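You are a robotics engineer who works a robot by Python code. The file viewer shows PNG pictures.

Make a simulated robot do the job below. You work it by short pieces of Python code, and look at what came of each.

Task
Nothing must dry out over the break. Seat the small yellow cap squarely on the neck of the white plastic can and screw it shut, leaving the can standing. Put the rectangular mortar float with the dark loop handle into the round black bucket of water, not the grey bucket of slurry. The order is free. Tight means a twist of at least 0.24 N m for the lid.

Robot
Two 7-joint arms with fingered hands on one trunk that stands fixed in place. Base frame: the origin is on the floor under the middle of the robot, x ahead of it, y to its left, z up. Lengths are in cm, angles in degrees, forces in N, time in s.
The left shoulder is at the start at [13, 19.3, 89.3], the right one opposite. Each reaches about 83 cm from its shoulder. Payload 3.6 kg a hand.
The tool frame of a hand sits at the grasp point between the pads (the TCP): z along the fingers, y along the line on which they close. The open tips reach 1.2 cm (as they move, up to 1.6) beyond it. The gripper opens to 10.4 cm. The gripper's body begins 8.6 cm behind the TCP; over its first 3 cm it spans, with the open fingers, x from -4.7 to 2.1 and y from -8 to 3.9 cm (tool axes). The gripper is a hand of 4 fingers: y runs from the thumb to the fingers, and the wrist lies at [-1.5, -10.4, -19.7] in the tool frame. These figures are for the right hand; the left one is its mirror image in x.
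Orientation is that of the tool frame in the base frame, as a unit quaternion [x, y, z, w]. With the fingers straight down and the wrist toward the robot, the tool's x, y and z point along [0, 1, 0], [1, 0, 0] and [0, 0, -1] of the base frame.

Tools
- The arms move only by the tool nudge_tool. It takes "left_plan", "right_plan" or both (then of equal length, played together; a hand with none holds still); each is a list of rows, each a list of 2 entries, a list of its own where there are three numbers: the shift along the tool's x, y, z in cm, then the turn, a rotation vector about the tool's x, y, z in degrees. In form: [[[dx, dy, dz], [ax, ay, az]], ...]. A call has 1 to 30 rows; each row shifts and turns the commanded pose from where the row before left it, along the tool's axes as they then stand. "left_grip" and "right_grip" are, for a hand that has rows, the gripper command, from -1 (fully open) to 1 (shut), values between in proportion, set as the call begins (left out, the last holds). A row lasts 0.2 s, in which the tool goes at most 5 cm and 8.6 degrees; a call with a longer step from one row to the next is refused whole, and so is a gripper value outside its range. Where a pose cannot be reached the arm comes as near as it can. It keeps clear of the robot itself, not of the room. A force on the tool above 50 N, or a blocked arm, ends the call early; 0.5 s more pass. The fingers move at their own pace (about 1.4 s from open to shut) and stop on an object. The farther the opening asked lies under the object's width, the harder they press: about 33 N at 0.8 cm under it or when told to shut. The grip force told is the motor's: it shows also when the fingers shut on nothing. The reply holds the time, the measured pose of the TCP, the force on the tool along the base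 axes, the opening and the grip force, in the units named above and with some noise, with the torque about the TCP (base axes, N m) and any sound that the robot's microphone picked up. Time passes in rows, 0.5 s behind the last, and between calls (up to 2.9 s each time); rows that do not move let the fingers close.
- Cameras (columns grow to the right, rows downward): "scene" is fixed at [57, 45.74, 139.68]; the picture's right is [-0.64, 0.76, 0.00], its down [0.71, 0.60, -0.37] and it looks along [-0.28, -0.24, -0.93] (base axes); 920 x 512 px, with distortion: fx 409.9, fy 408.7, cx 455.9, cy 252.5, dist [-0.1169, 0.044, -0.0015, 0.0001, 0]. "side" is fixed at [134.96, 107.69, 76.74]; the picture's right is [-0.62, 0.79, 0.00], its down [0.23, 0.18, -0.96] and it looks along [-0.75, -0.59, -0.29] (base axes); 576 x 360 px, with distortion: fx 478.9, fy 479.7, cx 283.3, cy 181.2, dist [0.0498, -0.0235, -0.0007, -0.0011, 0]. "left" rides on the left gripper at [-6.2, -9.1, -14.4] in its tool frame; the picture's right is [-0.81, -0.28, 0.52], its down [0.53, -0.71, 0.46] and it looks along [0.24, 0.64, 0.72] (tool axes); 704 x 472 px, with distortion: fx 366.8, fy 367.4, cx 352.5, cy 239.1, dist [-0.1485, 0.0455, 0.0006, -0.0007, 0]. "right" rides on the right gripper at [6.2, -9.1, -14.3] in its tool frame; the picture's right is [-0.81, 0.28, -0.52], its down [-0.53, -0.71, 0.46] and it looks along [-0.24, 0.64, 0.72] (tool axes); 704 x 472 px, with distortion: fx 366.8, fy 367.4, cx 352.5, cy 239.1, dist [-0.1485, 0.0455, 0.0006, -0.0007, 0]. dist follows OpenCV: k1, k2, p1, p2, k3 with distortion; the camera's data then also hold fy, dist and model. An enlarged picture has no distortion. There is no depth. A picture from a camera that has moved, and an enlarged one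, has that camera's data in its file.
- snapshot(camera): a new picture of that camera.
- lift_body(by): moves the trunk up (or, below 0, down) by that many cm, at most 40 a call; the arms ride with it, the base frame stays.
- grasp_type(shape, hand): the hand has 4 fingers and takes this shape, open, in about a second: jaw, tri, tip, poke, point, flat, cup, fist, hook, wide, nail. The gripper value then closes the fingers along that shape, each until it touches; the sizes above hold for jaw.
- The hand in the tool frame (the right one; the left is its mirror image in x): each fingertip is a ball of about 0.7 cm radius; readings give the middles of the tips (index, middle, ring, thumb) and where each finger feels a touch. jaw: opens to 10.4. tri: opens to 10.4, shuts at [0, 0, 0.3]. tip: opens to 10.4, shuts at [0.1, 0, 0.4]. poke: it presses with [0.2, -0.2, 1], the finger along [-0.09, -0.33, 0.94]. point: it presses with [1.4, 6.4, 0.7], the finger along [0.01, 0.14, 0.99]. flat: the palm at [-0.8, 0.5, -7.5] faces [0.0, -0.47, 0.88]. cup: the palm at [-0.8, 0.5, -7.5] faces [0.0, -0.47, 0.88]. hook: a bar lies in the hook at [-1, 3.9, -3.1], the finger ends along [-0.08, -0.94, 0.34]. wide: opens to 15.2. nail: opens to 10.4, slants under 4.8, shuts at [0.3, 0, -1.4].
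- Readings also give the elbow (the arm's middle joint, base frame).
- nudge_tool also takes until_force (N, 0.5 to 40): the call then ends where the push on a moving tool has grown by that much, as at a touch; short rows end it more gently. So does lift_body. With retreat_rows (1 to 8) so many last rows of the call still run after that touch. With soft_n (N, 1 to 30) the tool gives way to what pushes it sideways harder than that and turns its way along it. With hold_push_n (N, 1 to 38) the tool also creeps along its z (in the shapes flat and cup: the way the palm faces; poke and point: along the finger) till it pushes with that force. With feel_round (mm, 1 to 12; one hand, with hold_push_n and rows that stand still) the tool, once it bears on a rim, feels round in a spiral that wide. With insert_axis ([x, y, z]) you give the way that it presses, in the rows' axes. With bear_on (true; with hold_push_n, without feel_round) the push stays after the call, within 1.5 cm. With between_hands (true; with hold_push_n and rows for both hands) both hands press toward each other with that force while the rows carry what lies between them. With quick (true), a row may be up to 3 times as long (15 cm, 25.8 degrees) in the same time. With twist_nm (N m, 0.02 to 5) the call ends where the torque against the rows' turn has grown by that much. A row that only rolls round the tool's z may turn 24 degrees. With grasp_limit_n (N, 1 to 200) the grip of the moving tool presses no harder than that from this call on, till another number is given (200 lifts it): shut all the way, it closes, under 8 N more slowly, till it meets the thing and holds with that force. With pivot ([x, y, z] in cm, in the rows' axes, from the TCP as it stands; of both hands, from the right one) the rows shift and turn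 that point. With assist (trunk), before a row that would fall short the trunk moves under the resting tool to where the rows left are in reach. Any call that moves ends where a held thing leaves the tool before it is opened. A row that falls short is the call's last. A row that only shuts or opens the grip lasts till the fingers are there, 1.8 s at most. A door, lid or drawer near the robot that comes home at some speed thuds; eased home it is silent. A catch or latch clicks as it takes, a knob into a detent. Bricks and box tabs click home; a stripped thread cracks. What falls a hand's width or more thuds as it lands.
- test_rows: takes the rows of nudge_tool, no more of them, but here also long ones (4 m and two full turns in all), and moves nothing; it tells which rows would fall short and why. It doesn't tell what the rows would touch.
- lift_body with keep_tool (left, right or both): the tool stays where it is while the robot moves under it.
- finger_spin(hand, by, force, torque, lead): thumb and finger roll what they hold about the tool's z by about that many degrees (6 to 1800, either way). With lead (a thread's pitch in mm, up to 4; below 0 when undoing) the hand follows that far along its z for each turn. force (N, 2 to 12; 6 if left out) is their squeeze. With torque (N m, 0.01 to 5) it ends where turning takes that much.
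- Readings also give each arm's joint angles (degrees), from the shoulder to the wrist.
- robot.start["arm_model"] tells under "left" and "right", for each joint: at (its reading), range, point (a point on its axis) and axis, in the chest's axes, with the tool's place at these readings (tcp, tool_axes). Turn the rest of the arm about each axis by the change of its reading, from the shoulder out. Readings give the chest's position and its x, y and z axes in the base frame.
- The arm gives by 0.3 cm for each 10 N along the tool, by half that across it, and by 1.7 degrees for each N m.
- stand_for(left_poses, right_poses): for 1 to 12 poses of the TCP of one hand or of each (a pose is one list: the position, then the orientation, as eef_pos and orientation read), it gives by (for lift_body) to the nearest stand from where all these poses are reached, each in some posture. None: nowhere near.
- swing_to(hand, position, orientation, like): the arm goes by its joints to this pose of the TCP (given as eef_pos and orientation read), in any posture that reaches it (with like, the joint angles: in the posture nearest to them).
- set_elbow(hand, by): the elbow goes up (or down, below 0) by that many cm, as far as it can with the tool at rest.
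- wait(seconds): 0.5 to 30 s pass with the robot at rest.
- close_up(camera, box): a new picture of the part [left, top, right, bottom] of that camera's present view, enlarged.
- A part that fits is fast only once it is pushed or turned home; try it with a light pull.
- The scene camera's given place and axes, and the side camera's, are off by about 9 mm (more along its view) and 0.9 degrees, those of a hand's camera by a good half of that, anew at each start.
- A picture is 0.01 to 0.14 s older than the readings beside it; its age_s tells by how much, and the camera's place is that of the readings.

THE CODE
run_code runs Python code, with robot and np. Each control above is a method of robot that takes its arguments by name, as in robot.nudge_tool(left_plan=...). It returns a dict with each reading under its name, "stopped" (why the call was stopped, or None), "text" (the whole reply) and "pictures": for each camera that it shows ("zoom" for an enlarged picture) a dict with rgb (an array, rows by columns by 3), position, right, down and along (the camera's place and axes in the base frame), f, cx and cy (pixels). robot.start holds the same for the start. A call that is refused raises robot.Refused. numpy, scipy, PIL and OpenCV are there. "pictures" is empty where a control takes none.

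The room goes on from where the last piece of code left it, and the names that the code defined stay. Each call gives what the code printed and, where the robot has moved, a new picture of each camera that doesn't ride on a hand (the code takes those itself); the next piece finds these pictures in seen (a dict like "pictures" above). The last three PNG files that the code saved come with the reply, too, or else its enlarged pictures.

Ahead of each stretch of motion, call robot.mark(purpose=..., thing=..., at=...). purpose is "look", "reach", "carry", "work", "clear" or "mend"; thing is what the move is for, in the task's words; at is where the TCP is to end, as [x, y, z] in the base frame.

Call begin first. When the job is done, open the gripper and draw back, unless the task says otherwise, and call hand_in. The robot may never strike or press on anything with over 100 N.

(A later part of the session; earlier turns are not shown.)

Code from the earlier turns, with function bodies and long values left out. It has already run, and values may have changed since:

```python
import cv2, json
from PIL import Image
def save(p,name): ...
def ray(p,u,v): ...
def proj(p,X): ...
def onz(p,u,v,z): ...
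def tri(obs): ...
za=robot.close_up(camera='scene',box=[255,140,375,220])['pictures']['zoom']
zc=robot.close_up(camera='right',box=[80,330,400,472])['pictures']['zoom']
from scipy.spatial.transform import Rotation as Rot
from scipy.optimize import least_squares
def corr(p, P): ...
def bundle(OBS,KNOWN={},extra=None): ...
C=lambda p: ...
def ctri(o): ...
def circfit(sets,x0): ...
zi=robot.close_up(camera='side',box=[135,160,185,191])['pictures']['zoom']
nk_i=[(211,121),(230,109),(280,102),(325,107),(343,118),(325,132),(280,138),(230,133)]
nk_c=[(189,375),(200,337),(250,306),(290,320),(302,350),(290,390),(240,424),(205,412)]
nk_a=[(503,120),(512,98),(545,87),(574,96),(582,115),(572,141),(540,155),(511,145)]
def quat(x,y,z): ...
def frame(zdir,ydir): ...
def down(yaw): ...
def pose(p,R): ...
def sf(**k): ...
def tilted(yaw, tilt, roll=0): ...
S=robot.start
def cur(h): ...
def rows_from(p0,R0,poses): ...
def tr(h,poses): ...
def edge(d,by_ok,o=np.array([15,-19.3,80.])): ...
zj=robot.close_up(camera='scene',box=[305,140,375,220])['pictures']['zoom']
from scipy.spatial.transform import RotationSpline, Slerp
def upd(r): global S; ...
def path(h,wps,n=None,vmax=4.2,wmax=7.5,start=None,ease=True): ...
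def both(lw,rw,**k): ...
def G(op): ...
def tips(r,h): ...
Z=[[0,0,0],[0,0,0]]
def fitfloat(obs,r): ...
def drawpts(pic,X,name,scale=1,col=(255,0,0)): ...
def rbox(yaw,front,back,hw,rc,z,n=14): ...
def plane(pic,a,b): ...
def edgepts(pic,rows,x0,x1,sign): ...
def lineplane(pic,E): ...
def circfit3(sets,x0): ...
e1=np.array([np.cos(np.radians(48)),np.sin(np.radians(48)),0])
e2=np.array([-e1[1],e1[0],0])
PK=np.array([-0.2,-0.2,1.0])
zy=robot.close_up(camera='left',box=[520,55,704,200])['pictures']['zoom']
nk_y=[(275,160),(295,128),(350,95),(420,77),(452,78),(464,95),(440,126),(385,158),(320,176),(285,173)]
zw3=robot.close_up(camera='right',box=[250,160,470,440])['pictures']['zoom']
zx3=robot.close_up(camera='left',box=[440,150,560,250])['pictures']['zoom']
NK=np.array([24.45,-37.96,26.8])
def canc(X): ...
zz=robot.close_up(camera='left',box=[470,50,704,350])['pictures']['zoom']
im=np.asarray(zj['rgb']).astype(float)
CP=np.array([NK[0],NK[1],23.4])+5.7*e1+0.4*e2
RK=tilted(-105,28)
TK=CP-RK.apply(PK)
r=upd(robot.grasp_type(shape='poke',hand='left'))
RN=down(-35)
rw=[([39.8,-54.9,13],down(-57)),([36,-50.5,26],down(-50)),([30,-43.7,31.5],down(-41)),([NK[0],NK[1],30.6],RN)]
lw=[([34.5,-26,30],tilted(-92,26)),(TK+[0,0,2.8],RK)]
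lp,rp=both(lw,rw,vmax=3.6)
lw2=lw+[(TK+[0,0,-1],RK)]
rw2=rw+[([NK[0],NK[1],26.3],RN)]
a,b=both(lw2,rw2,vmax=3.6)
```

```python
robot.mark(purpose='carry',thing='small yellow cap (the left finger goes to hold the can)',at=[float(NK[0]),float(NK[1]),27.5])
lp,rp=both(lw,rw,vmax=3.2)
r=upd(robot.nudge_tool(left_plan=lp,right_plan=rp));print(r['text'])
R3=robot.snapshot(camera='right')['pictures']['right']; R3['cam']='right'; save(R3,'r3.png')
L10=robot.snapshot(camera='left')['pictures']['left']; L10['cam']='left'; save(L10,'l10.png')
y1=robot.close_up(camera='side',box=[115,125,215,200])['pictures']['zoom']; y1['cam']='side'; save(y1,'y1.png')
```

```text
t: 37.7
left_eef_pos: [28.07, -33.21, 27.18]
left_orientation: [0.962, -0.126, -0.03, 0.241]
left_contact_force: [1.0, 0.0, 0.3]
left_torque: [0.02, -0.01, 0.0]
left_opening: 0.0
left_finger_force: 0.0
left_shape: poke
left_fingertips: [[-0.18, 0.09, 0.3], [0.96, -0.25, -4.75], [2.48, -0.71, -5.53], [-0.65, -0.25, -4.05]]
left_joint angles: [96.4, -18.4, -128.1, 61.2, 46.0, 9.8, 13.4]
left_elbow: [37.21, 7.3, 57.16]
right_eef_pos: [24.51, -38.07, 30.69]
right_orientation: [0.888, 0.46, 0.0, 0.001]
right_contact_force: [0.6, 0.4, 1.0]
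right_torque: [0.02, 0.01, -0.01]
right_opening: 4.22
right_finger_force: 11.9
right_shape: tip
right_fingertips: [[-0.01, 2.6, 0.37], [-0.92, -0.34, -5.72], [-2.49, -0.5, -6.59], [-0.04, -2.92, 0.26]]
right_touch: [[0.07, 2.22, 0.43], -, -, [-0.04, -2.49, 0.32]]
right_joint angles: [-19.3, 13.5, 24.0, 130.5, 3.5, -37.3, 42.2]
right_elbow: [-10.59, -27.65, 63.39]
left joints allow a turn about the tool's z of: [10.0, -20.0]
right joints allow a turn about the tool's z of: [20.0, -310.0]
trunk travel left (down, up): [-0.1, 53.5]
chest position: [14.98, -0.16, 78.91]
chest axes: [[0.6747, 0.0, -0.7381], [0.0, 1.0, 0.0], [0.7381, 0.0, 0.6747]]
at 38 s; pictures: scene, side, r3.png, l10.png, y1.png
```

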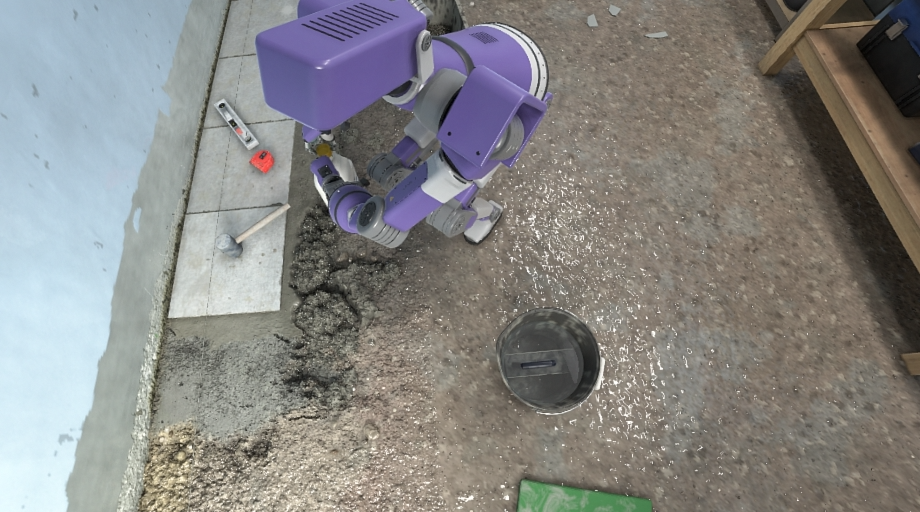

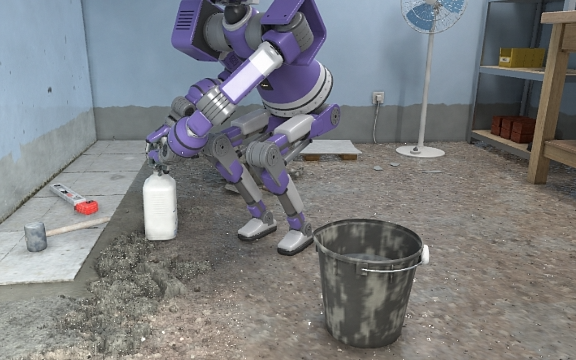

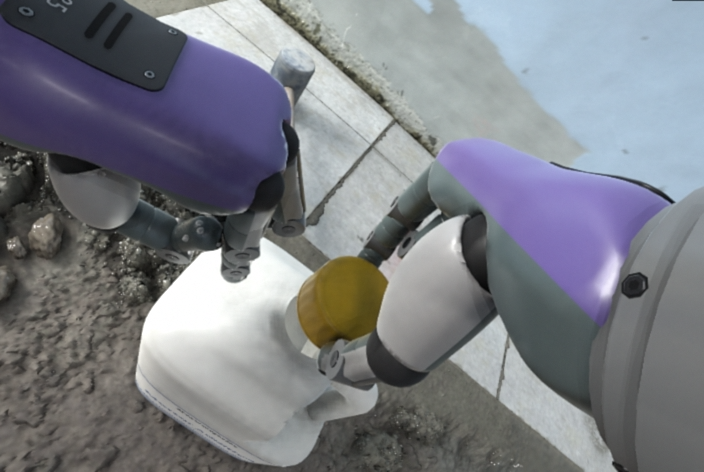

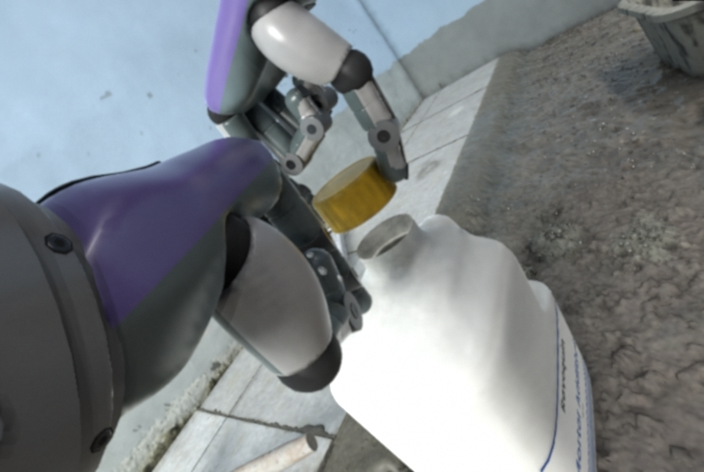

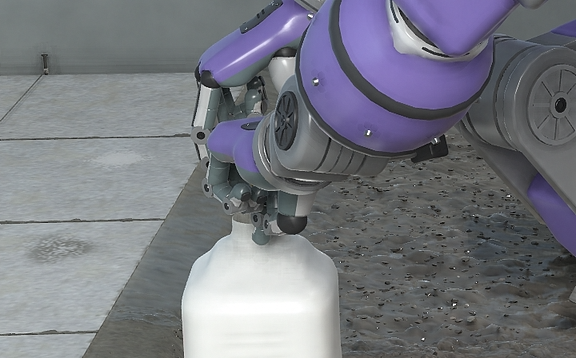

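```python
y2=robot.close_up(camera='left',box=[290,140,450,280])['pictures']['zoom']; y2['cam']='left'; save(y2,'y2.png')
S_y2=S
p,R=cur('left')
robot.mark(purpose='reach',thing='white plastic can (hold it down)',at=TK.tolist())
dz=[0.6,1.2,1.7,2.1,2.4,2.7,3.0,3.3,3.6,3.9,4.2]
lp=rows_from(p,R,[(p+np.array([0.25*min(1,d/1.7),0.15*min(1,d/1.7),-d]),R) for d in dz])
r=upd(robot.nudge_tool(left_plan=lp,until_force=2.5));print(r['text'])
R4=robot.snapshot(camera='right')['pictures']['right']; R4['cam']='right'; save(R4,'r4.png')
L11=robot.snapshot(camera='left')['pictures']['left']; L11['cam']='left'; save(L11,'l11.png')
print(canc(tips(S,'left')[0]))
```

```text
t: 39.9
left_eef_pos: [28.47, -32.98, 24.43]
left_orientation: [0.962, -0.127, -0.031, 0.24]
left_contact_force: [0.6, -0.1, -0.7]
left_torque: [0.03, 0.0, -0.01]
left_opening: 0.0
left_finger_force: 0.0
left_shape: poke
left_fingertips: [[-0.18, 0.09, 0.3], [0.96, -0.25, -4.75], [2.48, -0.71, -5.53], [-0.65, -0.25, -4.05]]
left_joint angles: [91.3, -19.5, -128.0, 52.1, 28.4, 14.1, 27.6]
left_elbow: [34.56, 6.7, 55.57]
right_eef_pos: [24.52, -38.11, 30.68]
right_orientation: [0.888, 0.46, 0.0, 0.001]
right_contact_force: [-0.1, -0.2, -0.4]
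right_torque: [0.02, -0.03, -0.01]
right_opening: 4.22
right_finger_force: 12.1
right_shape: tip
right_fingertips: [[-0.01, 2.6, 0.37], [-0.92, -0.34, -5.72], [-2.49, -0.5, -6.59], [-0.04, -2.92, 0.26]]
right_touch: [[0.08, 2.27, 0.4], -, -, [-0.01, -2.52, 0.25]]
right_joint angles: [-19.2, 13.6, 24.0, 130.3, 3.7, -37.4, 42.3]
right_elbow: [-10.28, -27.83, 63.3]
left joints allow a turn about the tool's z of: [10.0, -20.0]
trunk travel left (down, up): [-0.1, 53.5]
chest position: [14.97, -0.16, 78.96]
chest axes: [[0.6745, 0.0, -0.7383], [0.0, 1.0, 0.0], [0.7383, 0.0, 0.6745]]
stopped in row 8 (left hand): the force on the tool changed by as much as was asked; the commanded pose now lies on the row's line, as far along as the tool got
[ 6.11  0.41 24.21]
at 40 s; pictures: scene, side, y2.png, r4.png, l11.png
```

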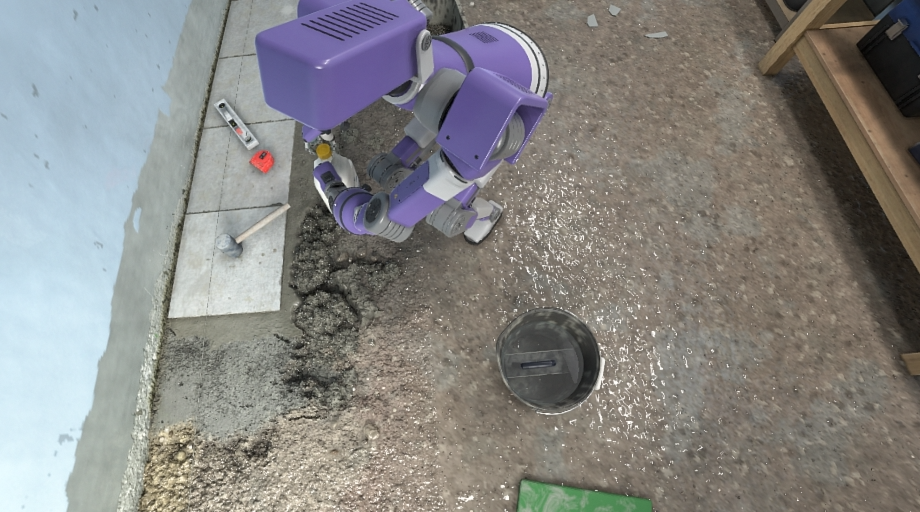

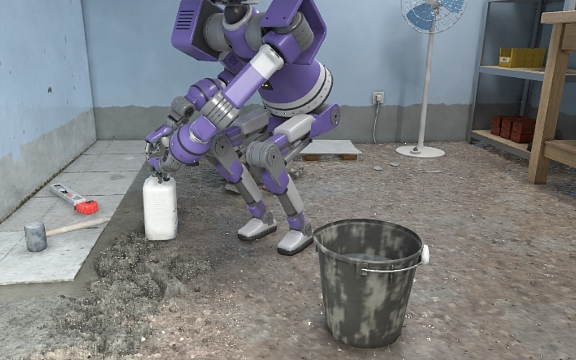

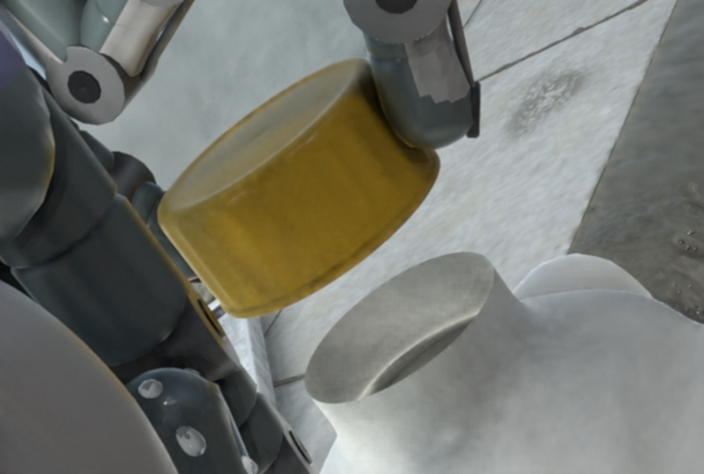

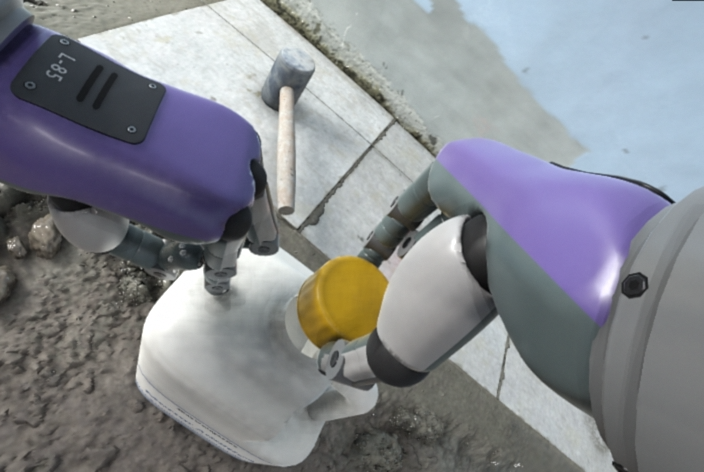

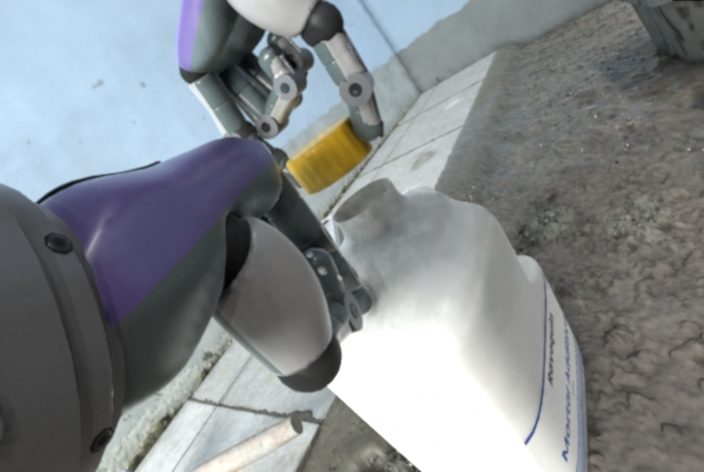

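```python
robot.mark(purpose='work',thing='white plastic can (hold it down)',at=[28.5,-33.0,24.2])
r=upd(robot.nudge_tool(left_plan=[Z]*4,hold_push_n=14,bear_on=True));print(r['text'])
R5=robot.snapshot(camera='right')['pictures']['right']; R5['cam']='right'; save(R5,'r5.png')
y3=robot.close_up(camera='left',box=[275,105,435,250])['pictures']['zoom']; y3['cam']='left'; save(y3,'y3.png')
y4=robot.close_up(camera='right',box=[265,240,425,380])['pictures']['zoom']; y4['cam']='right'; save(y4,'y4.png')
print(canc(tips(S,'left')[0]))
```

```text
t: 41.2
left_eef_pos: [28.44, -33.27, 24.43]
left_orientation: [0.961, -0.128, -0.032, 0.244]
left_contact_force: [2.0, 5.1, 13.8]
left_mean force: [1.91, 4.34, 12.22]
left_still pressing with: 14
left_torque: [-0.03, 0.07, 0.03]
left_opening: 0.0
left_finger_force: 0.0
left_shape: poke
left_fingertips: [[-0.29, -0.17, 0.15], [0.96, -0.25, -4.75], [2.48, -0.71, -5.53], [-0.65, -0.25, -4.05]]
left_touch: [[-0.43, 0.13, 0.98], -, -, -]
left_joint angles: [91.0, -20.1, -128.6, 50.5, 28.4, 15.4, 28.2]
left_elbow: [34.61, 6.48, 55.94]
right_eef_pos: [24.51, -38.1, 30.71]
right_orientation: [0.888, 0.46, 0.0, 0.001]
right_contact_force: [-0.3, 1.0, -0.1]
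right_mean force: [-0.03, -0.07, 0.14]
right_torque: [-0.01, -0.02, 0.01]
right_opening: 4.22
right_finger_force: 11.3
right_shape: tip
right_fingertips: [[-0.01, 2.6, 0.37], [-0.92, -0.34, -5.72], [-2.49, -0.5, -6.59], [-0.04, -2.92, 0.26]]
right_touch: [[0.08, 2.28, 0.41], -, -, [-0.03, -2.47, 0.29]]
right_joint angles: [-19.2, 13.6, 24.0, 130.3, 3.7, -37.4, 42.3]
right_elbow: [-10.28, -27.83, 63.3]
left joints allow a turn about the tool's z of: [10.0, -20.0]
trunk travel left (down, up): [-0.1, 53.5]
chest position: [14.8, -0.07, 78.99]
chest axes: [[0.6748, -0.0004, -0.738], [0.0, 1.0, -0.0006], [0.738, 0.0004, 0.6748]]
[ 6.09  0.47 24.22]
at 41 s; pictures: scene, side, r5.png, y3.png, y4.png
```

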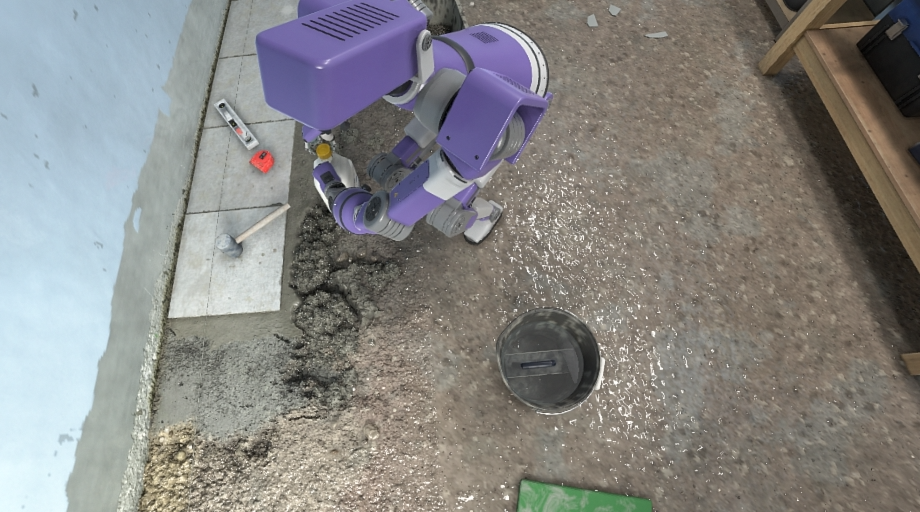

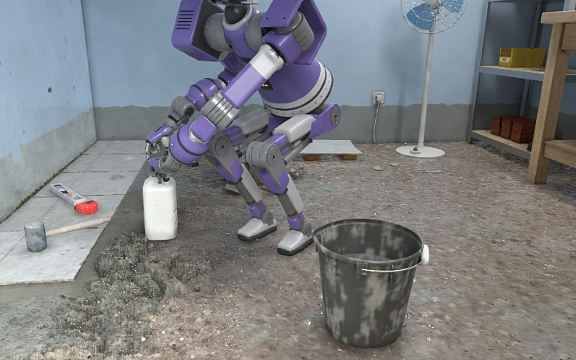

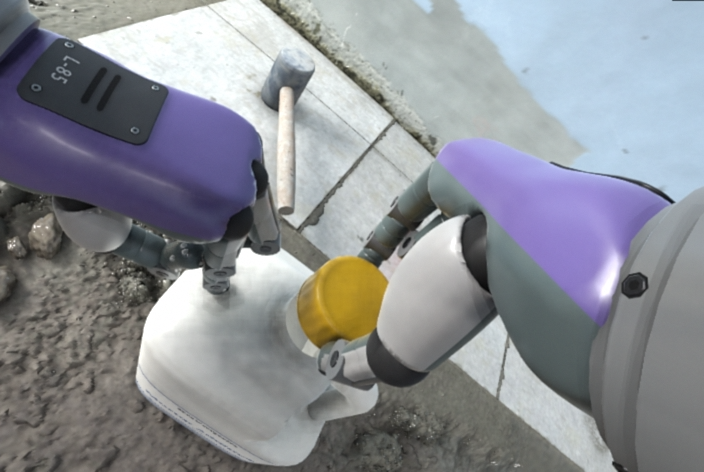

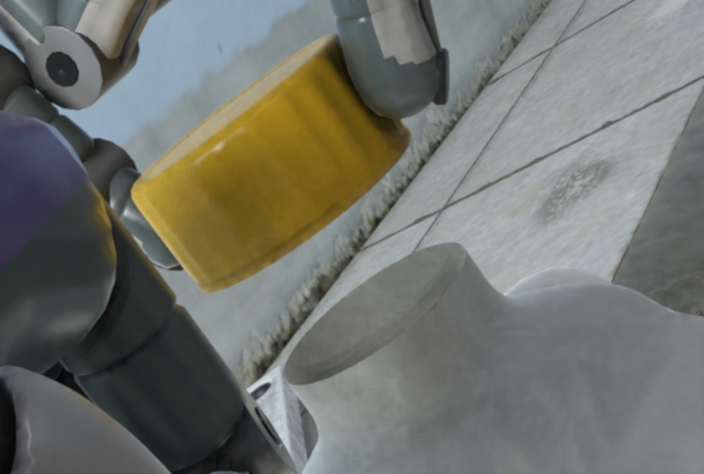

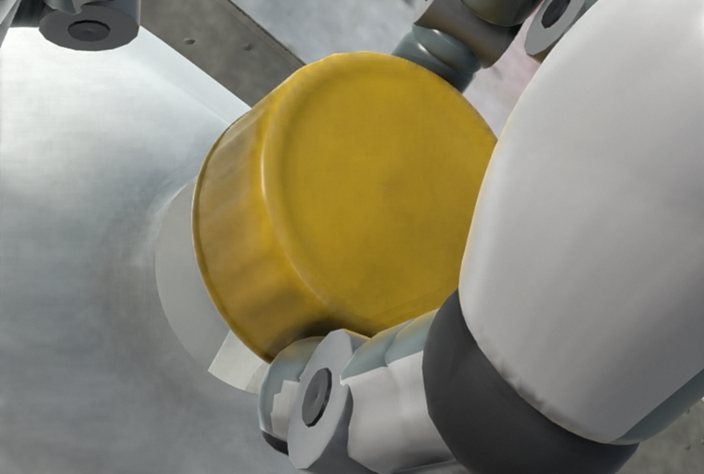

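```python
from scipy.spatial import ConvexHull
def capmodel(x,r=2.33,h=2.12,rc=0.22):
    R=Rot.from_rotvec(np.radians([x[3],x[4],0]));t=np.linspace(0,2*np.pi,240,endpoint=False);out=[]
    prof=[(r,0),(r,0.1)]+[(r-0.03-rc+rc*np.cos(a),h-rc+rc*np.sin(a)) for a in np.linspace(0,np.pi/2,4)]
    for rr,z in prof: out.append(np.stack([rr*np.cos(t),rr*np.sin(t),z+0*t],1))
    return x[:3]+R.apply(np.vstack(out))
def hulldist(c,pl):
    E=ConvexHull(c).equations
    return np.max(np.array(pl,float)@E[:,:2].T+E[:,2],axis=1)
c3=[(132,192),(150,222),(180,265),(200,290),(215,291),(260,271),(320,235),(370,191),(400,160),(410,135),(140,177),(200,126),(260,78),(320,38)]
c4=[(305,65),(350,52),(400,56),(450,85),(495,135),(270,95),(235,120),(205,160),(193,215),(205,285),(235,335),(265,360)]
c2=[(158,210),(190,265),(225,310),(245,317),(300,298),(370,252),(420,205),(439,165),(180,178),(250,112),(320,70),(360,58)]
def fitcap(sets,x0,free=True):
    f=lambda x:np.concatenate([hulldist(proj(C(p),capmodel(x,*(x[5:7] if free else (2.33,2.12)))),pl) for p,pl in sets])
    s=least_squares(f,np.array(x0,float),loss='soft_l1',f_scale=2); return s.x,s.fun
xc,e=fitcap([(y3,c3),(y4,c4),(y2,c2)],[24.5,-38,29.2,0,0,2.33,2.12]);print('cap bottom centre, tilt, r, h',xc,np.std(e))
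xc2,e=fitcap([(y3,c3),(y4,c4)],[24.5,-38,29.2,0,0,2.33,2.12]);print('cap (now only)',xc2,np.std(e))
n3=[(284,372),(300,340),(350,295),(410,255),(450,242),(466,252),(450,290),(410,328),(350,368),(305,385)]
n2=[(306,385),(320,345),(370,298),(430,260),(470,252),(493,272),(480,310),(430,360),(370,395),(330,404)]
n4=[(185,187),(163,220),(155,260),(165,315),(208,372),(250,392)]
x0=[24.45,-37.9,26.7,2.14,-1,-1]
print('neck now',circfit3([(y3,n3),(y4,n4)],x0))
print('neck close',circfit3([(y3,n3),(y4,n4),(y2,n2)],x0))
print('neck all',circfit3([(y3,n3),(y4,n4),(y2,n2),(zi,nk_i),(zc,nk_c),(za,nk_a),(zy,nk_y)],x0))
```

```text
cap bottom centre, tilt, r, h [ 24.51 -38.37  29.23  -3.72  -2.48   2.52   1.91] 7.389866473766253
cap (now only) [ 24.51 -38.3   29.2   -1.05  -0.57   2.47   2.11] 6.806280039519614
neck now (array([ 24.48, -38.14,  26.85,   1.99,  -1.74,   0.87]), np.float64(5.852935664457902))
neck close (array([ 24.53, -38.29,  26.68,   2.11,  -0.27,   0.58]), np.float64(5.662232804869839))
neck all (array([ 24.48, -38.04,  26.78,   2.08,  -1.36,   0.01]), np.float64(4.844882412986923))
at 41 s; pictures: none, as the robot has not moved
```

```python
def ringm(x,r):
    R=Rot.from_rotvec(np.radians([x[3],x[4],0]));t=np.linspace(0,2*np.pi,240,endpoint=False)
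    return x[:3]+R.apply(np.stack([r*np.cos(t),r*np.sin(t),0*t],1))
def joint(caps,necks,xc0,xn0):
    pics=[]
    for p,_ in caps+necks:
        if not any(p is q for q in pics): pics.append(p)
    idx=lambda p:[i for i,q in enumerate(pics) if q is p][0]
    def f(x):
        xc,xn=x[:7],x[7:13];sh=x[13:].reshape(-1,2);r=[]
        for p,pl in caps: r+=list(hulldist(proj(C(p),capmodel(xc,xc[5],xc[6]))+sh[idx(p)],pl)/1.2)
        for p,pl in necks: r+=list(hulldist(proj(C(p),ringm(xn,xn[5]))+sh[idx(p)],pl)/1.2)
        for p in pics:
            pxcm=p['f']/np.linalg.norm(p['position']-xn[:3]); r+=list(sh[idx(p)]/(0.1*pxcm))
        return np.array(r)
    s=least_squares(f,np.concatenate([xc0,xn0,np.zeros(2*len(pics))]),loss='soft_l1',f_scale=1.5)
    sd=np.sqrt(np.diag(np.linalg.pinv(s.jac.T@s.jac)))
    print('cap',s.x[:7],'sd',sd[:7]);print('neck',s.x[7:13],'sd',sd[7:13]);print('shifts',s.x[13:],'rms',np.std(s.fun))
    return s.x[:7],s.x[7:13]
xc,xn=joint([(y3,c3),(y4,c4),(y2,c2)],[(y3,n3),(y4,n4),(y2,n2),(zi,nk_i),(zc,nk_c),(za,nk_a),(zy,nk_y)],[24.5,-38.2,29.2,0,0,2.33,2.1],[24.5,-38,26.8,-1,-1,2.1])
p,R=cur('right');print('cap bottom in tool',R.inv().apply(xc[:3]-p))
```

```text
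cap [ 24.42 -37.98  29.16  -0.42  -0.78   2.36   2.17] sd [0.04 0.08 0.06 0.6  0.28 0.01 0.03]
neck [ 24.46 -38.06  26.84  -1.22  -0.28   2.1 ] sd [0.04 0.08 0.07 0.3  0.25 0.01]
shifts [  5.62  -5.48  11.22 -13.58   1.39   6.56   2.83   2.64  -1.87  -1.62   1.16   0.47  -1.04   2.12] rms 0.9228134505105065
cap bottom in tool [ 0.05 -0.15  1.55]
at 41 s; pictures: none, as the robot has not moved
```

```python
p,R=cur('right')
capT=R.inv().apply(xc[:3]-p)
Rt=Rot.from_rotvec(np.radians([-1.5,-0.6,0])); RN2=Rt*down(-35); nax=Rt.apply([0,0,1]); NK2=xn[:3].copy()
def tcp_for(h): return NK2+h*nax-RN2.apply(capT)
hs=[1.7,1.1,0.6,0.35,0.15,-0.05,-0.25,-0.45,-0.65,-0.85,-1.05,-1.25,-1.45]
sl=Slerp([0,1],Rot.concatenate([R,RN2]))
ps=[(tcp_for(h),sl(min(1,(i+1)/2))) for i,h in enumerate(hs)]
robot.mark(purpose='carry',thing='small yellow cap',at=[float(a) for a in tcp_for(-1.0)])
r=upd(robot.nudge_tool(right_plan=rows_from(p,R,ps),until_force=3));print(r['text'])
p,R=cur('right');print('cap bottom vs rim',p+R.apply(capT)-NK2)
y5=robot.close_up(camera='left',box=[275,105,435,250])['pictures']['zoom']; y5['cam']='left'; save(y5,'y5.png')
y6=robot.close_up(camera='right',box=[265,240,425,380])['pictures']['zoom']; y6['cam']='right'; save(y6,'y6.png')
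```

```text
t: 42.6
left_eef_pos: [28.54, -33.07, 24.42]
left_orientation: [0.961, -0.128, -0.032, 0.244]
left_contact_force: [2.9, 5.5, 12.1]
left_still pressing with: 14
left_torque: [-0.05, 0.06, -0.04]
left_opening: 0.0
left_finger_force: 0.1
left_shape: poke
left_fingertips: [[-0.2, 0.17, 0.32], [0.96, -0.25, -4.75], [2.48, -0.71, -5.53], [-0.65, -0.25, -4.05]]
left_touch: [[-0.54, 0.4, 1.07], -, -, -]
left_joint angles: [91.1, -19.8, -128.4, 51.0, 28.3, 15.2, 28.0]
left_elbow: [34.97, 6.62, 55.27]
right_eef_pos: [24.59, -38.23, 29.45]
right_orientation: [0.886, 0.463, 0.0, 0.014]
right_contact_force: [-0.3, 0.7, 3.7]
right_torque: [-0.03, -0.03, 0.03]
right_opening: 3.93
right_finger_force: 12.5
right_shape: tip
right_fingertips: [[-0.1, 2.55, 0.46], [-0.88, -0.14, -5.87], [-2.48, -0.35, -6.6], [0.0, -3.14, 0.24]]
right_touch: [[0.04, 2.15, 0.4], -, -, [0.0, -2.57, 0.36]]
right_joint angles: [-17.7, 12.2, 22.7, 127.9, 0.5, -34.9, 42.1]
right_elbow: [-10.3, -26.84, 62.43]
right joints allow a turn about the tool's z of: [20.0, -310.0]
trunk travel left (down, up): [-0.2, 53.4]
chest position: [14.8, -0.05, 79.0]
chest axes: [[0.6748, -0.0006, -0.738], [0.0, 1.0, -0.0008], [0.738, 0.0005, 0.6748]]
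stopped in row 4 (right hand): the force on the tool changed by as much as was asked; the commanded pose now lies on the row's line, as far along as the tool got
cap bottom vs rim [ 0.05 -0.08  1.06]
at 43 s; pictures: scene, side, y5.png, y6.png
```

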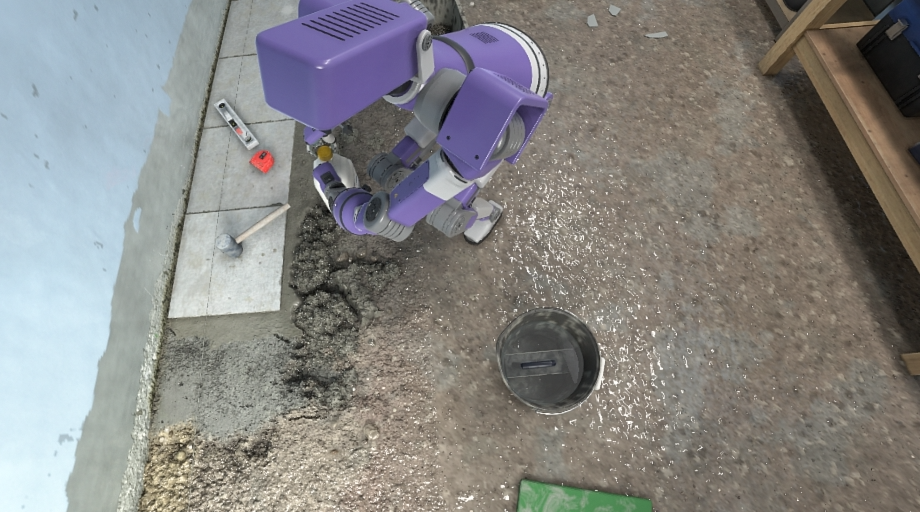

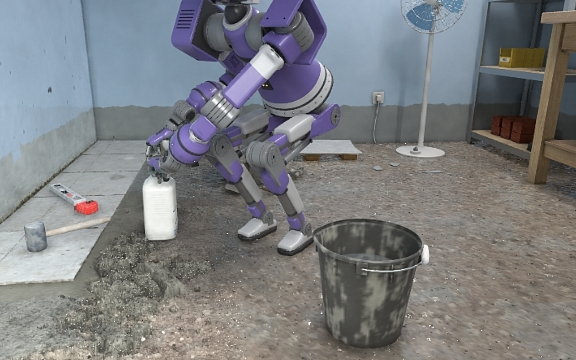

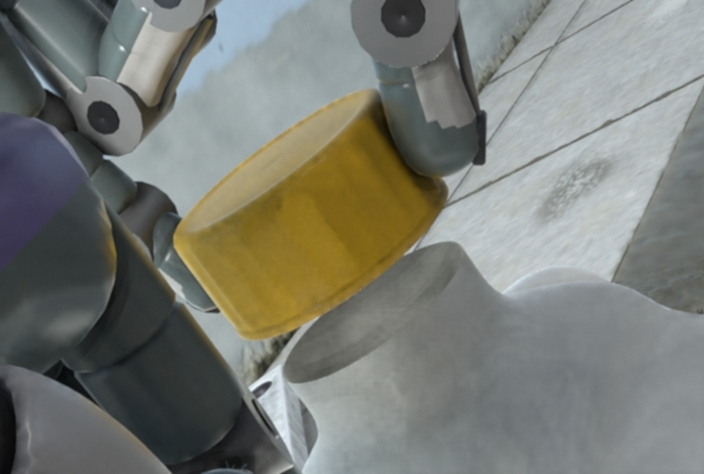

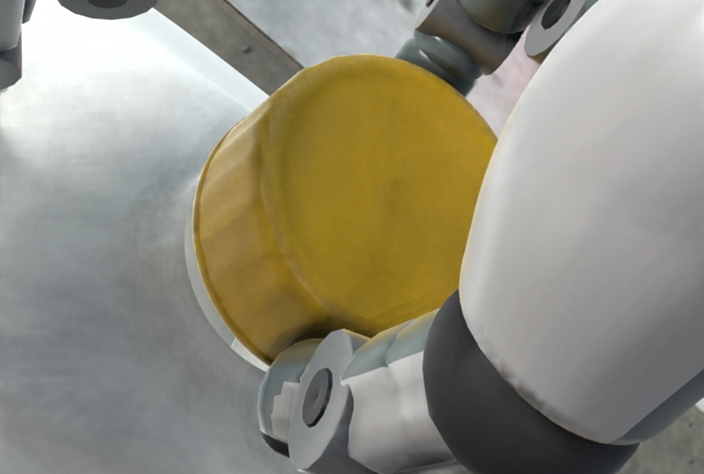

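```python
r=upd(robot.wait(seconds=0.5));print([l for l in r['text'].split('\n') if 'force' in l or 'torque' in l or 'eef' in l or 'touch' in l])
R6=robot.snapshot(camera='right')['pictures']['right']; R6['cam']='right'; save(R6,'r6.png')
y7=robot.close_up(camera='left',box=[150,0,480,260])['pictures']['zoom']; y7['cam']='left'
im=np.asarray(y7['rgb']).astype(float); Image.fromarray(np.clip(255*(im/255)**0.7,0,255).astype(np.uint8)).save('y7.png')
y8=robot.close_up(camera='scene',box=[290,115,370,185])['pictures']['zoom']; y8['cam']='scene'; save(y8,'y8.png')
```

```text
['left_eef_pos: [28.54, -33.07, 24.42]', 'left_contact_force: [2.5, 5.9, 12.4]', 'left_mean force: [1.91, 5.66, 12.59]', 'left_torque: [-0.05, 0.1, -0.02]', 'left_finger_force: 0.0', 'left_touch: [[-0.52, 0.39, 1.05], -, -, -]', 'right_eef_pos: [24.6, -38.21, 29.46]', 'right_contact_force: [-0.6, -0.2, 3.8]', 'right_mean force: [-0.18, 0.25, 3.35]', 'right_torque: [0.0, -0.06, 0.01]', 'right_finger_force: 12.3', 'right_touch: [[0.0, 2.19, 0.39], -, -, [0.03, -2.66, 0.35]]']
at 43 s; pictures: scene, side, r6.png, y7.png, y8.png
```

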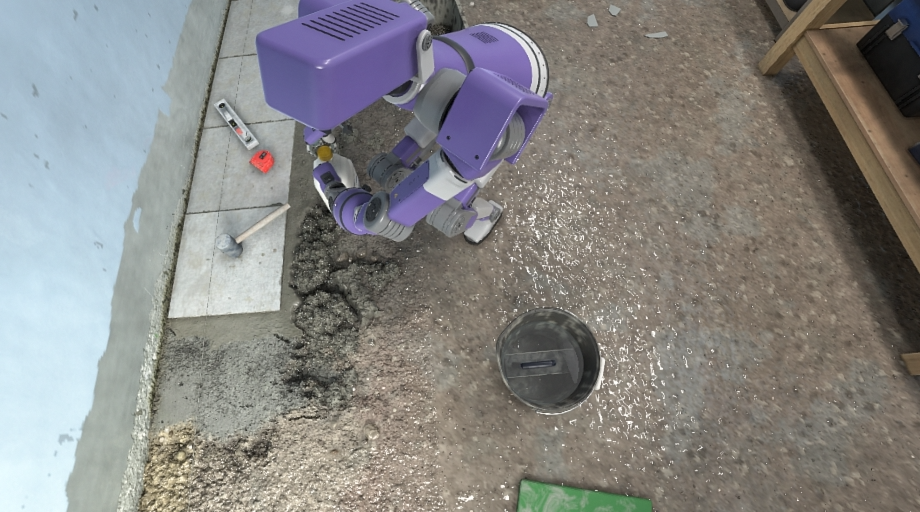

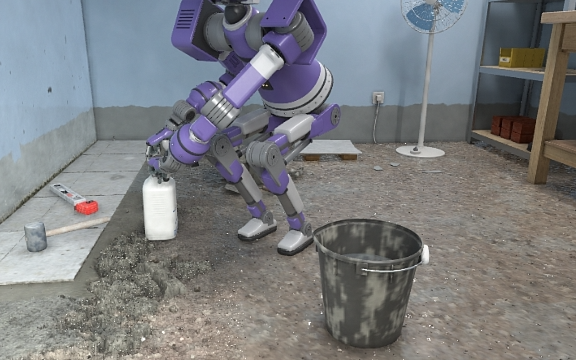

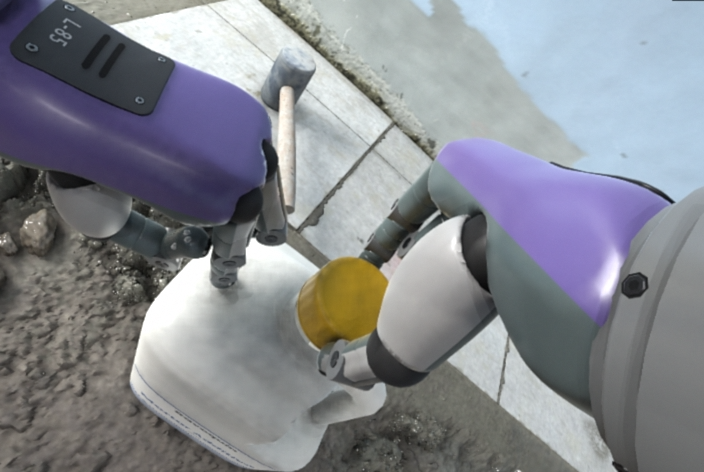

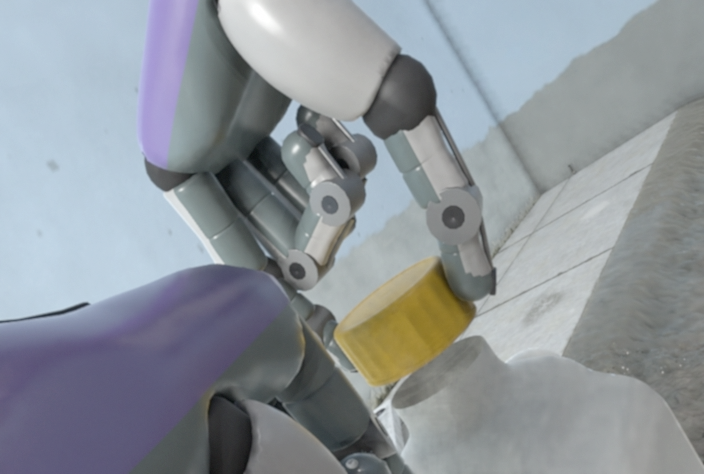

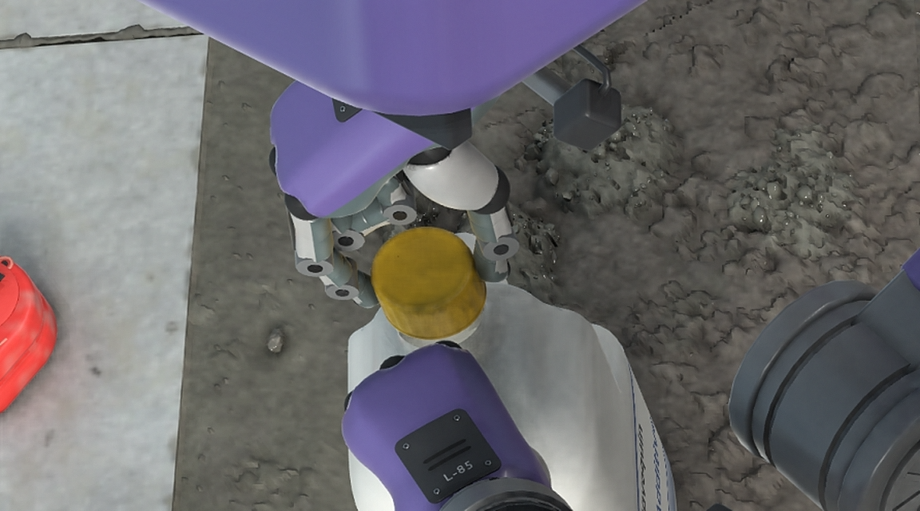

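```python
def yellow_contour(pic):
    im=np.asarray(pic['rgb']).astype(np.float32)
    s=cv2.GaussianBlur((im[...,0]-im[...,2])/(im[...,0]+im[...,2]+20),(0,0),1.2)
    m=(s>0.27).astype(np.uint8)
    cs,_=cv2.findContours(m,cv2.RETR_EXTERNAL,cv2.CHAIN_APPROX_NONE); c=max(cs,key=cv2.contourArea)[:,0,:].astype(float)
    return c
def sel(c,excl,step=12):
    k=np.ones(len(c),bool)
    for x0,y0,x1,y1 in excl: k&=~((c[:,0]>x0)&(c[:,0]<x1)&(c[:,1]>y0)&(c[:,1]<y1))
    return [tuple(q) for q in c[k][::step]]
exR=[(250,280,700,480),(440,140,700,480)]
a3=sel(yellow_contour(y3),[(325,0,470,128)]);a4=sel(yellow_contour(y4),exR)
a5=sel(yellow_contour(y5),[(368,60,470,186)]);a6=sel(yellow_contour(y6),exR)
xa,_=joint([(y3,a3),(y4,a4)],[(y3,n3),(y4,n4),(zc,nk_c),(zy,nk_y),(zi,nk_i)],[24.5,-38.2,29.2,0,0,2.33,2.1],[24.5,-38,26.8,-1,-1,2.1])
n5=[(284,372),(300,340),(350,295),(410,255),(450,242),(466,252),(450,290),(410,328),(350,368),(305,385)]
n5=[(a,b-1) for a,b in n5]
xb,xnb=joint([(y5,a5),(y6,a6)],[(y5,n5),(y6,[(185,235),(188,275),(205,315),(232,345)]),(zc,nk_c),(zy,nk_y),(zi,nk_i)],[24.5,-38.2,27.9,0,0,2.33,2.1],[24.5,-38,26.8,-1,-1,2.1])
im=np.ascontiguousarray(y5['rgb']).copy()
for q in a5: cv2.circle(im,(int(q[0]),int(q[1])),2,(255,0,0),-1)
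Image.fromarray(im).save('dbg.png')
```

```text
cap [ 24.39 -37.9   29.27   3.26  -0.86   2.39   2.12] sd [0.04 0.08 0.09 0.63 0.23 0.02 0.04]
neck [ 24.5  -37.94  27.07  -1.81  -0.67   2.09] sd [0.04 0.08 0.1  0.37 0.3  0.01]
shifts [ 13.64   1.67  13.36 -10.02  -0.66   0.28   0.55   7.41   1.93   8.48] rms 4.520549543063438
cap [ 24.29 -38.25  27.72   7.4   -1.68   2.56   2.18] sd [0.06 0.12 0.08 0.84 0.32 0.03 0.06]
neck [ 24.55 -38.17  26.87  -1.61  -0.67   2.11] sd [0.05 0.12 0.08 0.36 0.33 0.01]
shifts [  9.87   0.44   8.47 -14.61  -5.77  -1.02   3.64   2.47   6.03   3.37] rms 5.463299584853929
at 43 s; pictures: dbg.png
```

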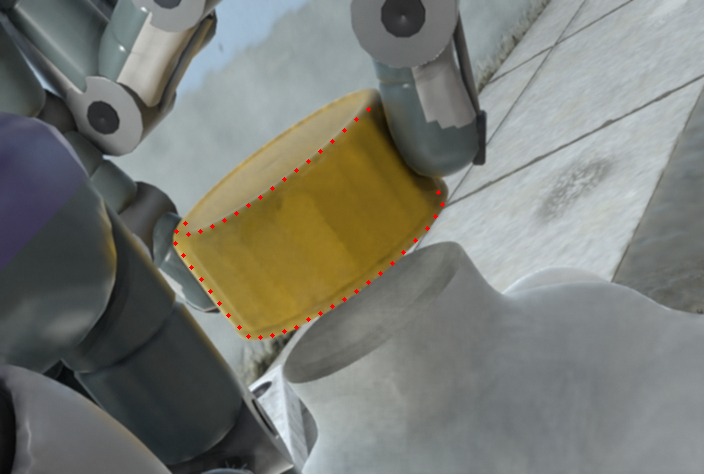

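```python
def yellow_contour(pic,th=0.1):
    im=np.asarray(pic['rgb']).astype(np.float32)
    s=cv2.GaussianBlur((im[...,0]-im[...,2])/(im[...,0]+im[...,2]+20),(0,0),1.2)
    m=(s>th).astype(np.uint8); m=cv2.morphologyEx(m,cv2.MORPH_OPEN,np.ones((9,9),np.uint8))
    cs,_=cv2.findContours(m,cv2.RETR_EXTERNAL,cv2.CHAIN_APPROX_NONE); c=max(cs,key=cv2.contourArea)[:,0,:].astype(float)
    return c
c5=[(174,238),(195,272),(220,308),(240,335),(256,340),(300,326),(350,297),(400,259),(435,222),(447,195),(182,217),(220,175),(270,136),(320,107),(365,89)]
a4=sel(yellow_contour(y4,0.3),exR);a6=sel(yellow_contour(y6,0.3),exR)
xa,_=joint([(y3,c3),(y4,a4)],[(y3,n3),(y4,n4),(zc,nk_c),(zy,nk_y),(zi,nk_i)],[24.5,-38.2,29.2,0,0,2.33,2.1],[24.5,-38,26.8,-1,-1,2.1])
c8=[(372,272),(385,243),(425,227),(462,240),(483,278),(483,305),(465,330),(430,340),(400,331),(380,305)]
xb,xnb=joint([(y5,c5),(y6,a6),(y8,c8)],[(y5,n5),(y6,[(185,235),(188,275),(205,315),(232,345)]),(zc,nk_c),(zy,nk_y),(zi,nk_i)],[24.5,-38.2,27.9,0,0,2.33,2.1],[24.5,-38,26.8,-1,-1,2.1])
```

```text
cap [ 24.4  -37.96  29.24  -2.28   0.4    2.36   2.13] sd [0.04 0.08 0.07 0.77 0.42 0.02 0.04]
neck [ 24.51 -37.97  26.89  -1.48  -0.39   2.09] sd [0.04 0.08 0.07 0.34 0.3  0.01]
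shifts [ 6.87 -4.55 15.7  -9.91 -0.77  0.24  0.01  1.77  2.35  3.39] rms 4.68900040336748
cap [ 24.39 -37.95  28.09  -4.17  -0.23   2.34   2.17] sd [0.04 0.08 0.07 0.66 0.47 0.02 0.04]
neck [ 24.52 -38.05  26.86  -1.55  -0.39   2.1 ] sd [0.04 0.08 0.07 0.34 0.3  0.01]
shifts [ 3.99  1.85 17.5  -8.83 -2.58 -0.65 -2.45 -0.24  1.15  1.47  4.    2.83] rms 4.365603412508987
at 43 s; pictures: none, as the robot has not moved
```

```python
robot.mark(purpose='work',thing='small yellow cap (seat it on the neck)',at=[24.6,-38.2,28.6])
r=upd(robot.nudge_tool(right_plan=[Z]*4,hold_push_n=8,feel_round=3));print(r['text'])
p,R=cur('right');print('cap bottom vs rim',p+R.apply(capT)-NK2)
y9=robot.close_up(camera='left',box=[275,105,435,250])['pictures']['zoom']; y9['cam']='left'; save(y9,'y9.png')
y10=robot.close_up(camera='right',box=[265,240,425,380])['pictures']['zoom']; y10['cam']='right'; save(y10,'y10.png')
```

```text
t: 50.1
left_eef_pos: [28.64, -33.06, 24.39]
left_orientation: [0.961, -0.126, -0.031, 0.243]
left_contact_force: [3.6, 6.0, 13.6]
left_mean force: [3.56, 5.84, 12.91]
left_still pressing with: 14
left_torque: [-0.04, 0.03, 0.0]
left_opening: 0.0
left_finger_force: 0.1
left_shape: poke
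left_fingertips: [[-0.2, 0.17, 0.32], [0.96, -0.25, -4.75], [2.48, -0.71, -5.53], [-0.65, -0.25, -4.05]]
left_touch: [[-0.53, 0.49, 1.1], -, -, -]
left_joint angles: [91.0, -19.9, -128.4, 50.6, 28.2, 15.3, 28.1]
left_elbow: [34.59, 6.63, 55.44]
right_eef_pos: [24.68, -38.24, 28.08]
right_orientation: [0.892, 0.452, -0.006, 0.0]
right_contact_force: [-0.7, -0.7, 2.8]
right_mean force: [0.2, -0.43, 4.5]
right_torque: [-0.03, -0.04, 0.02]
right_opening: 4.11
right_finger_force: 12.1
right_shape: tip
right_fingertips: [[-0.08, 2.56, 0.4], [-0.88, -0.14, -5.87], [-2.48, -0.35, -6.6], [-0.14, -2.93, 0.24]]
right_touch: [[-0.03, 2.23, 0.39], -, -, [-0.06, -2.48, 0.17]]
right_joint angles: [-14.8, 12.5, 22.0, 125.1, 1.2, -36.8, 41.9]
right_elbow: [-9.32, -27.01, 61.03]
right joints allow a turn about the tool's z of: [20.0, -320.0]
the right tool went since the first touch: [0.19, -0.19, -1.55]
trunk travel left (down, up): [-0.2, 53.4]
chest position: [14.8, -0.06, 78.99]
chest axes: [[0.6748, -0.0005, -0.738], [0.0, 1.0, -0.0007], [0.738, 0.0005, 0.6748]]
stopped in row 4 (right hand): it sank and bears again, or is held from two sides; the commanded pose is now the measured one
cap bottom vs rim [ 0.11 -0.06 -0.31]
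at 50 s; pictures: scene, side, y9.png, y10.png
```

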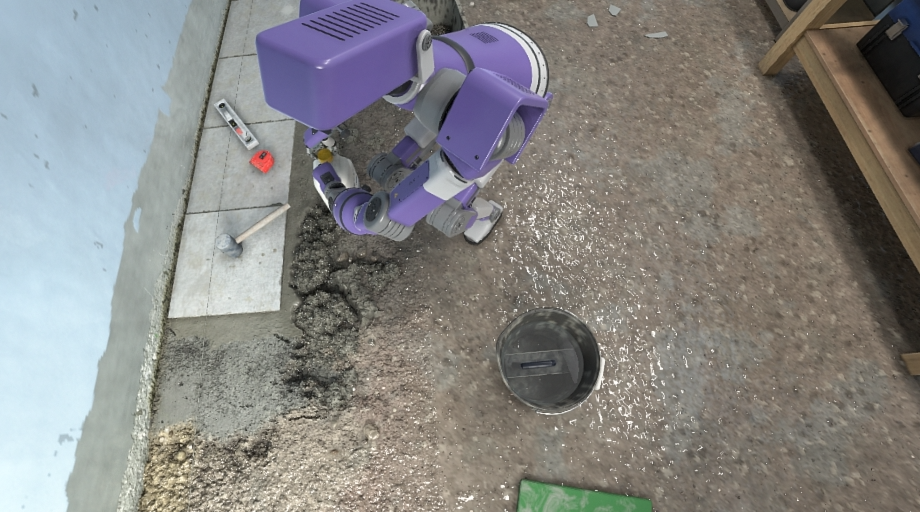

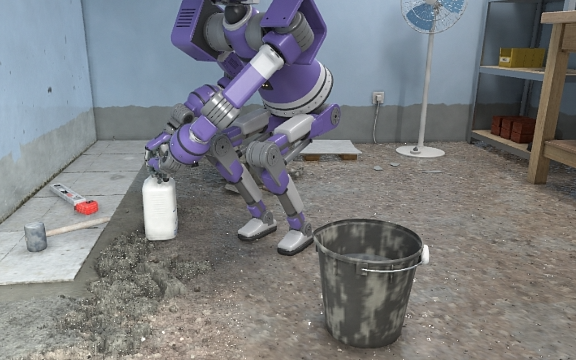

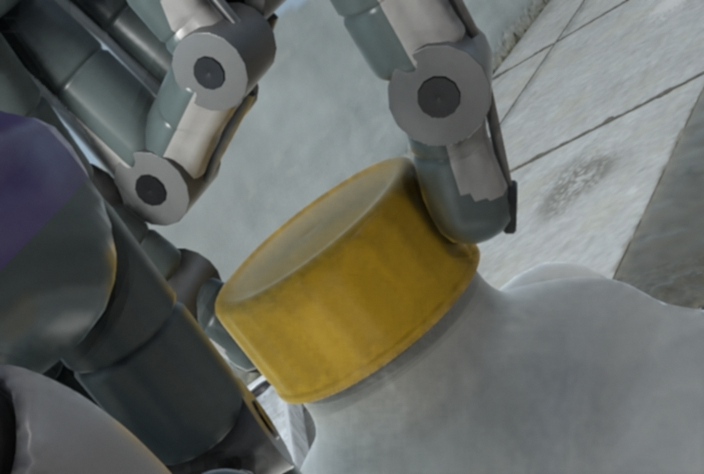

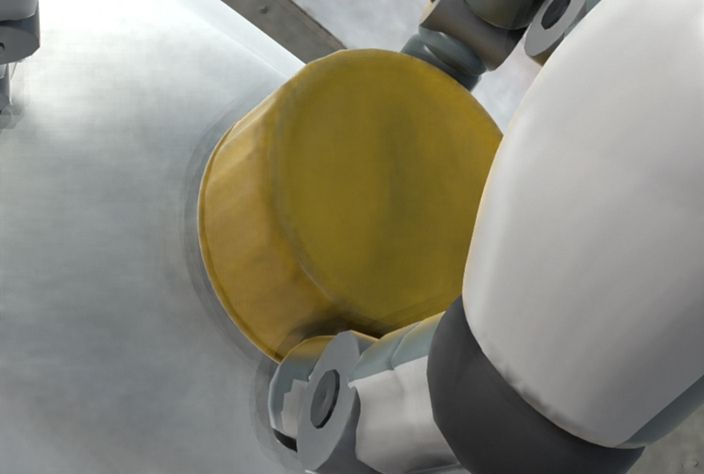

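```python
c9=[(216,308),(235,338),(262,374),(282,399),(298,404),(345,388),(400,351),(450,302),(474,272),(480,256),(225,284),(265,240),(315,203),(365,170),(400,156)]
a10=[q for q in sel(yellow_contour(y10,0.3),[(262,280,700,480),(450,135,700,480)])]
y11=robot.close_up(camera='scene',box=[290,115,370,185])['pictures']['zoom']; y11['cam']='scene'; save(y11,'y11.png')
xb,xnb=joint([(y9,c9),(y10,a10)],[(y5,n5),(zc,nk_c),(zy,nk_y),(zi,nk_i)],[24.5,-38.2,26.5,0,0,2.33,2.1],[24.5,-38,26.8,-1,-1,2.1])
im=np.ascontiguousarray(y10['rgb']).copy()
for q in a10: cv2.circle(im,(int(q[0]),int(q[1])),2,(255,0,0),-1)
Image.fromarray(im).save('dbg.png')
y12=robot.close_up(camera='side',box=[130,150,190,190])['pictures']['zoom']; y12['cam']='side'; save(y12,'y12.png')
print(cur('right')[1].apply([0,0,-1]))
```

```text
cap [ 24.63 -38.    26.78  -0.53   2.41   2.3    2.21] sd [0.08 0.37 0.16 0.8  0.55 0.05 0.05]
neck [ 24.5  -37.98  26.82  -1.44  -0.48   2.1 ] sd [0.04 0.08 0.07 0.35 0.3  0.01]
shifts [ 6.02  6.76 17.09  2.47  1.63  0.11 -0.58 -0.2  -1.02 -0.03  2.1   1.55] rms 3.700069230292581
[0.01 0.01 1.  ]
at 50 s; pictures: y11.png, dbg.png, y12.png
```

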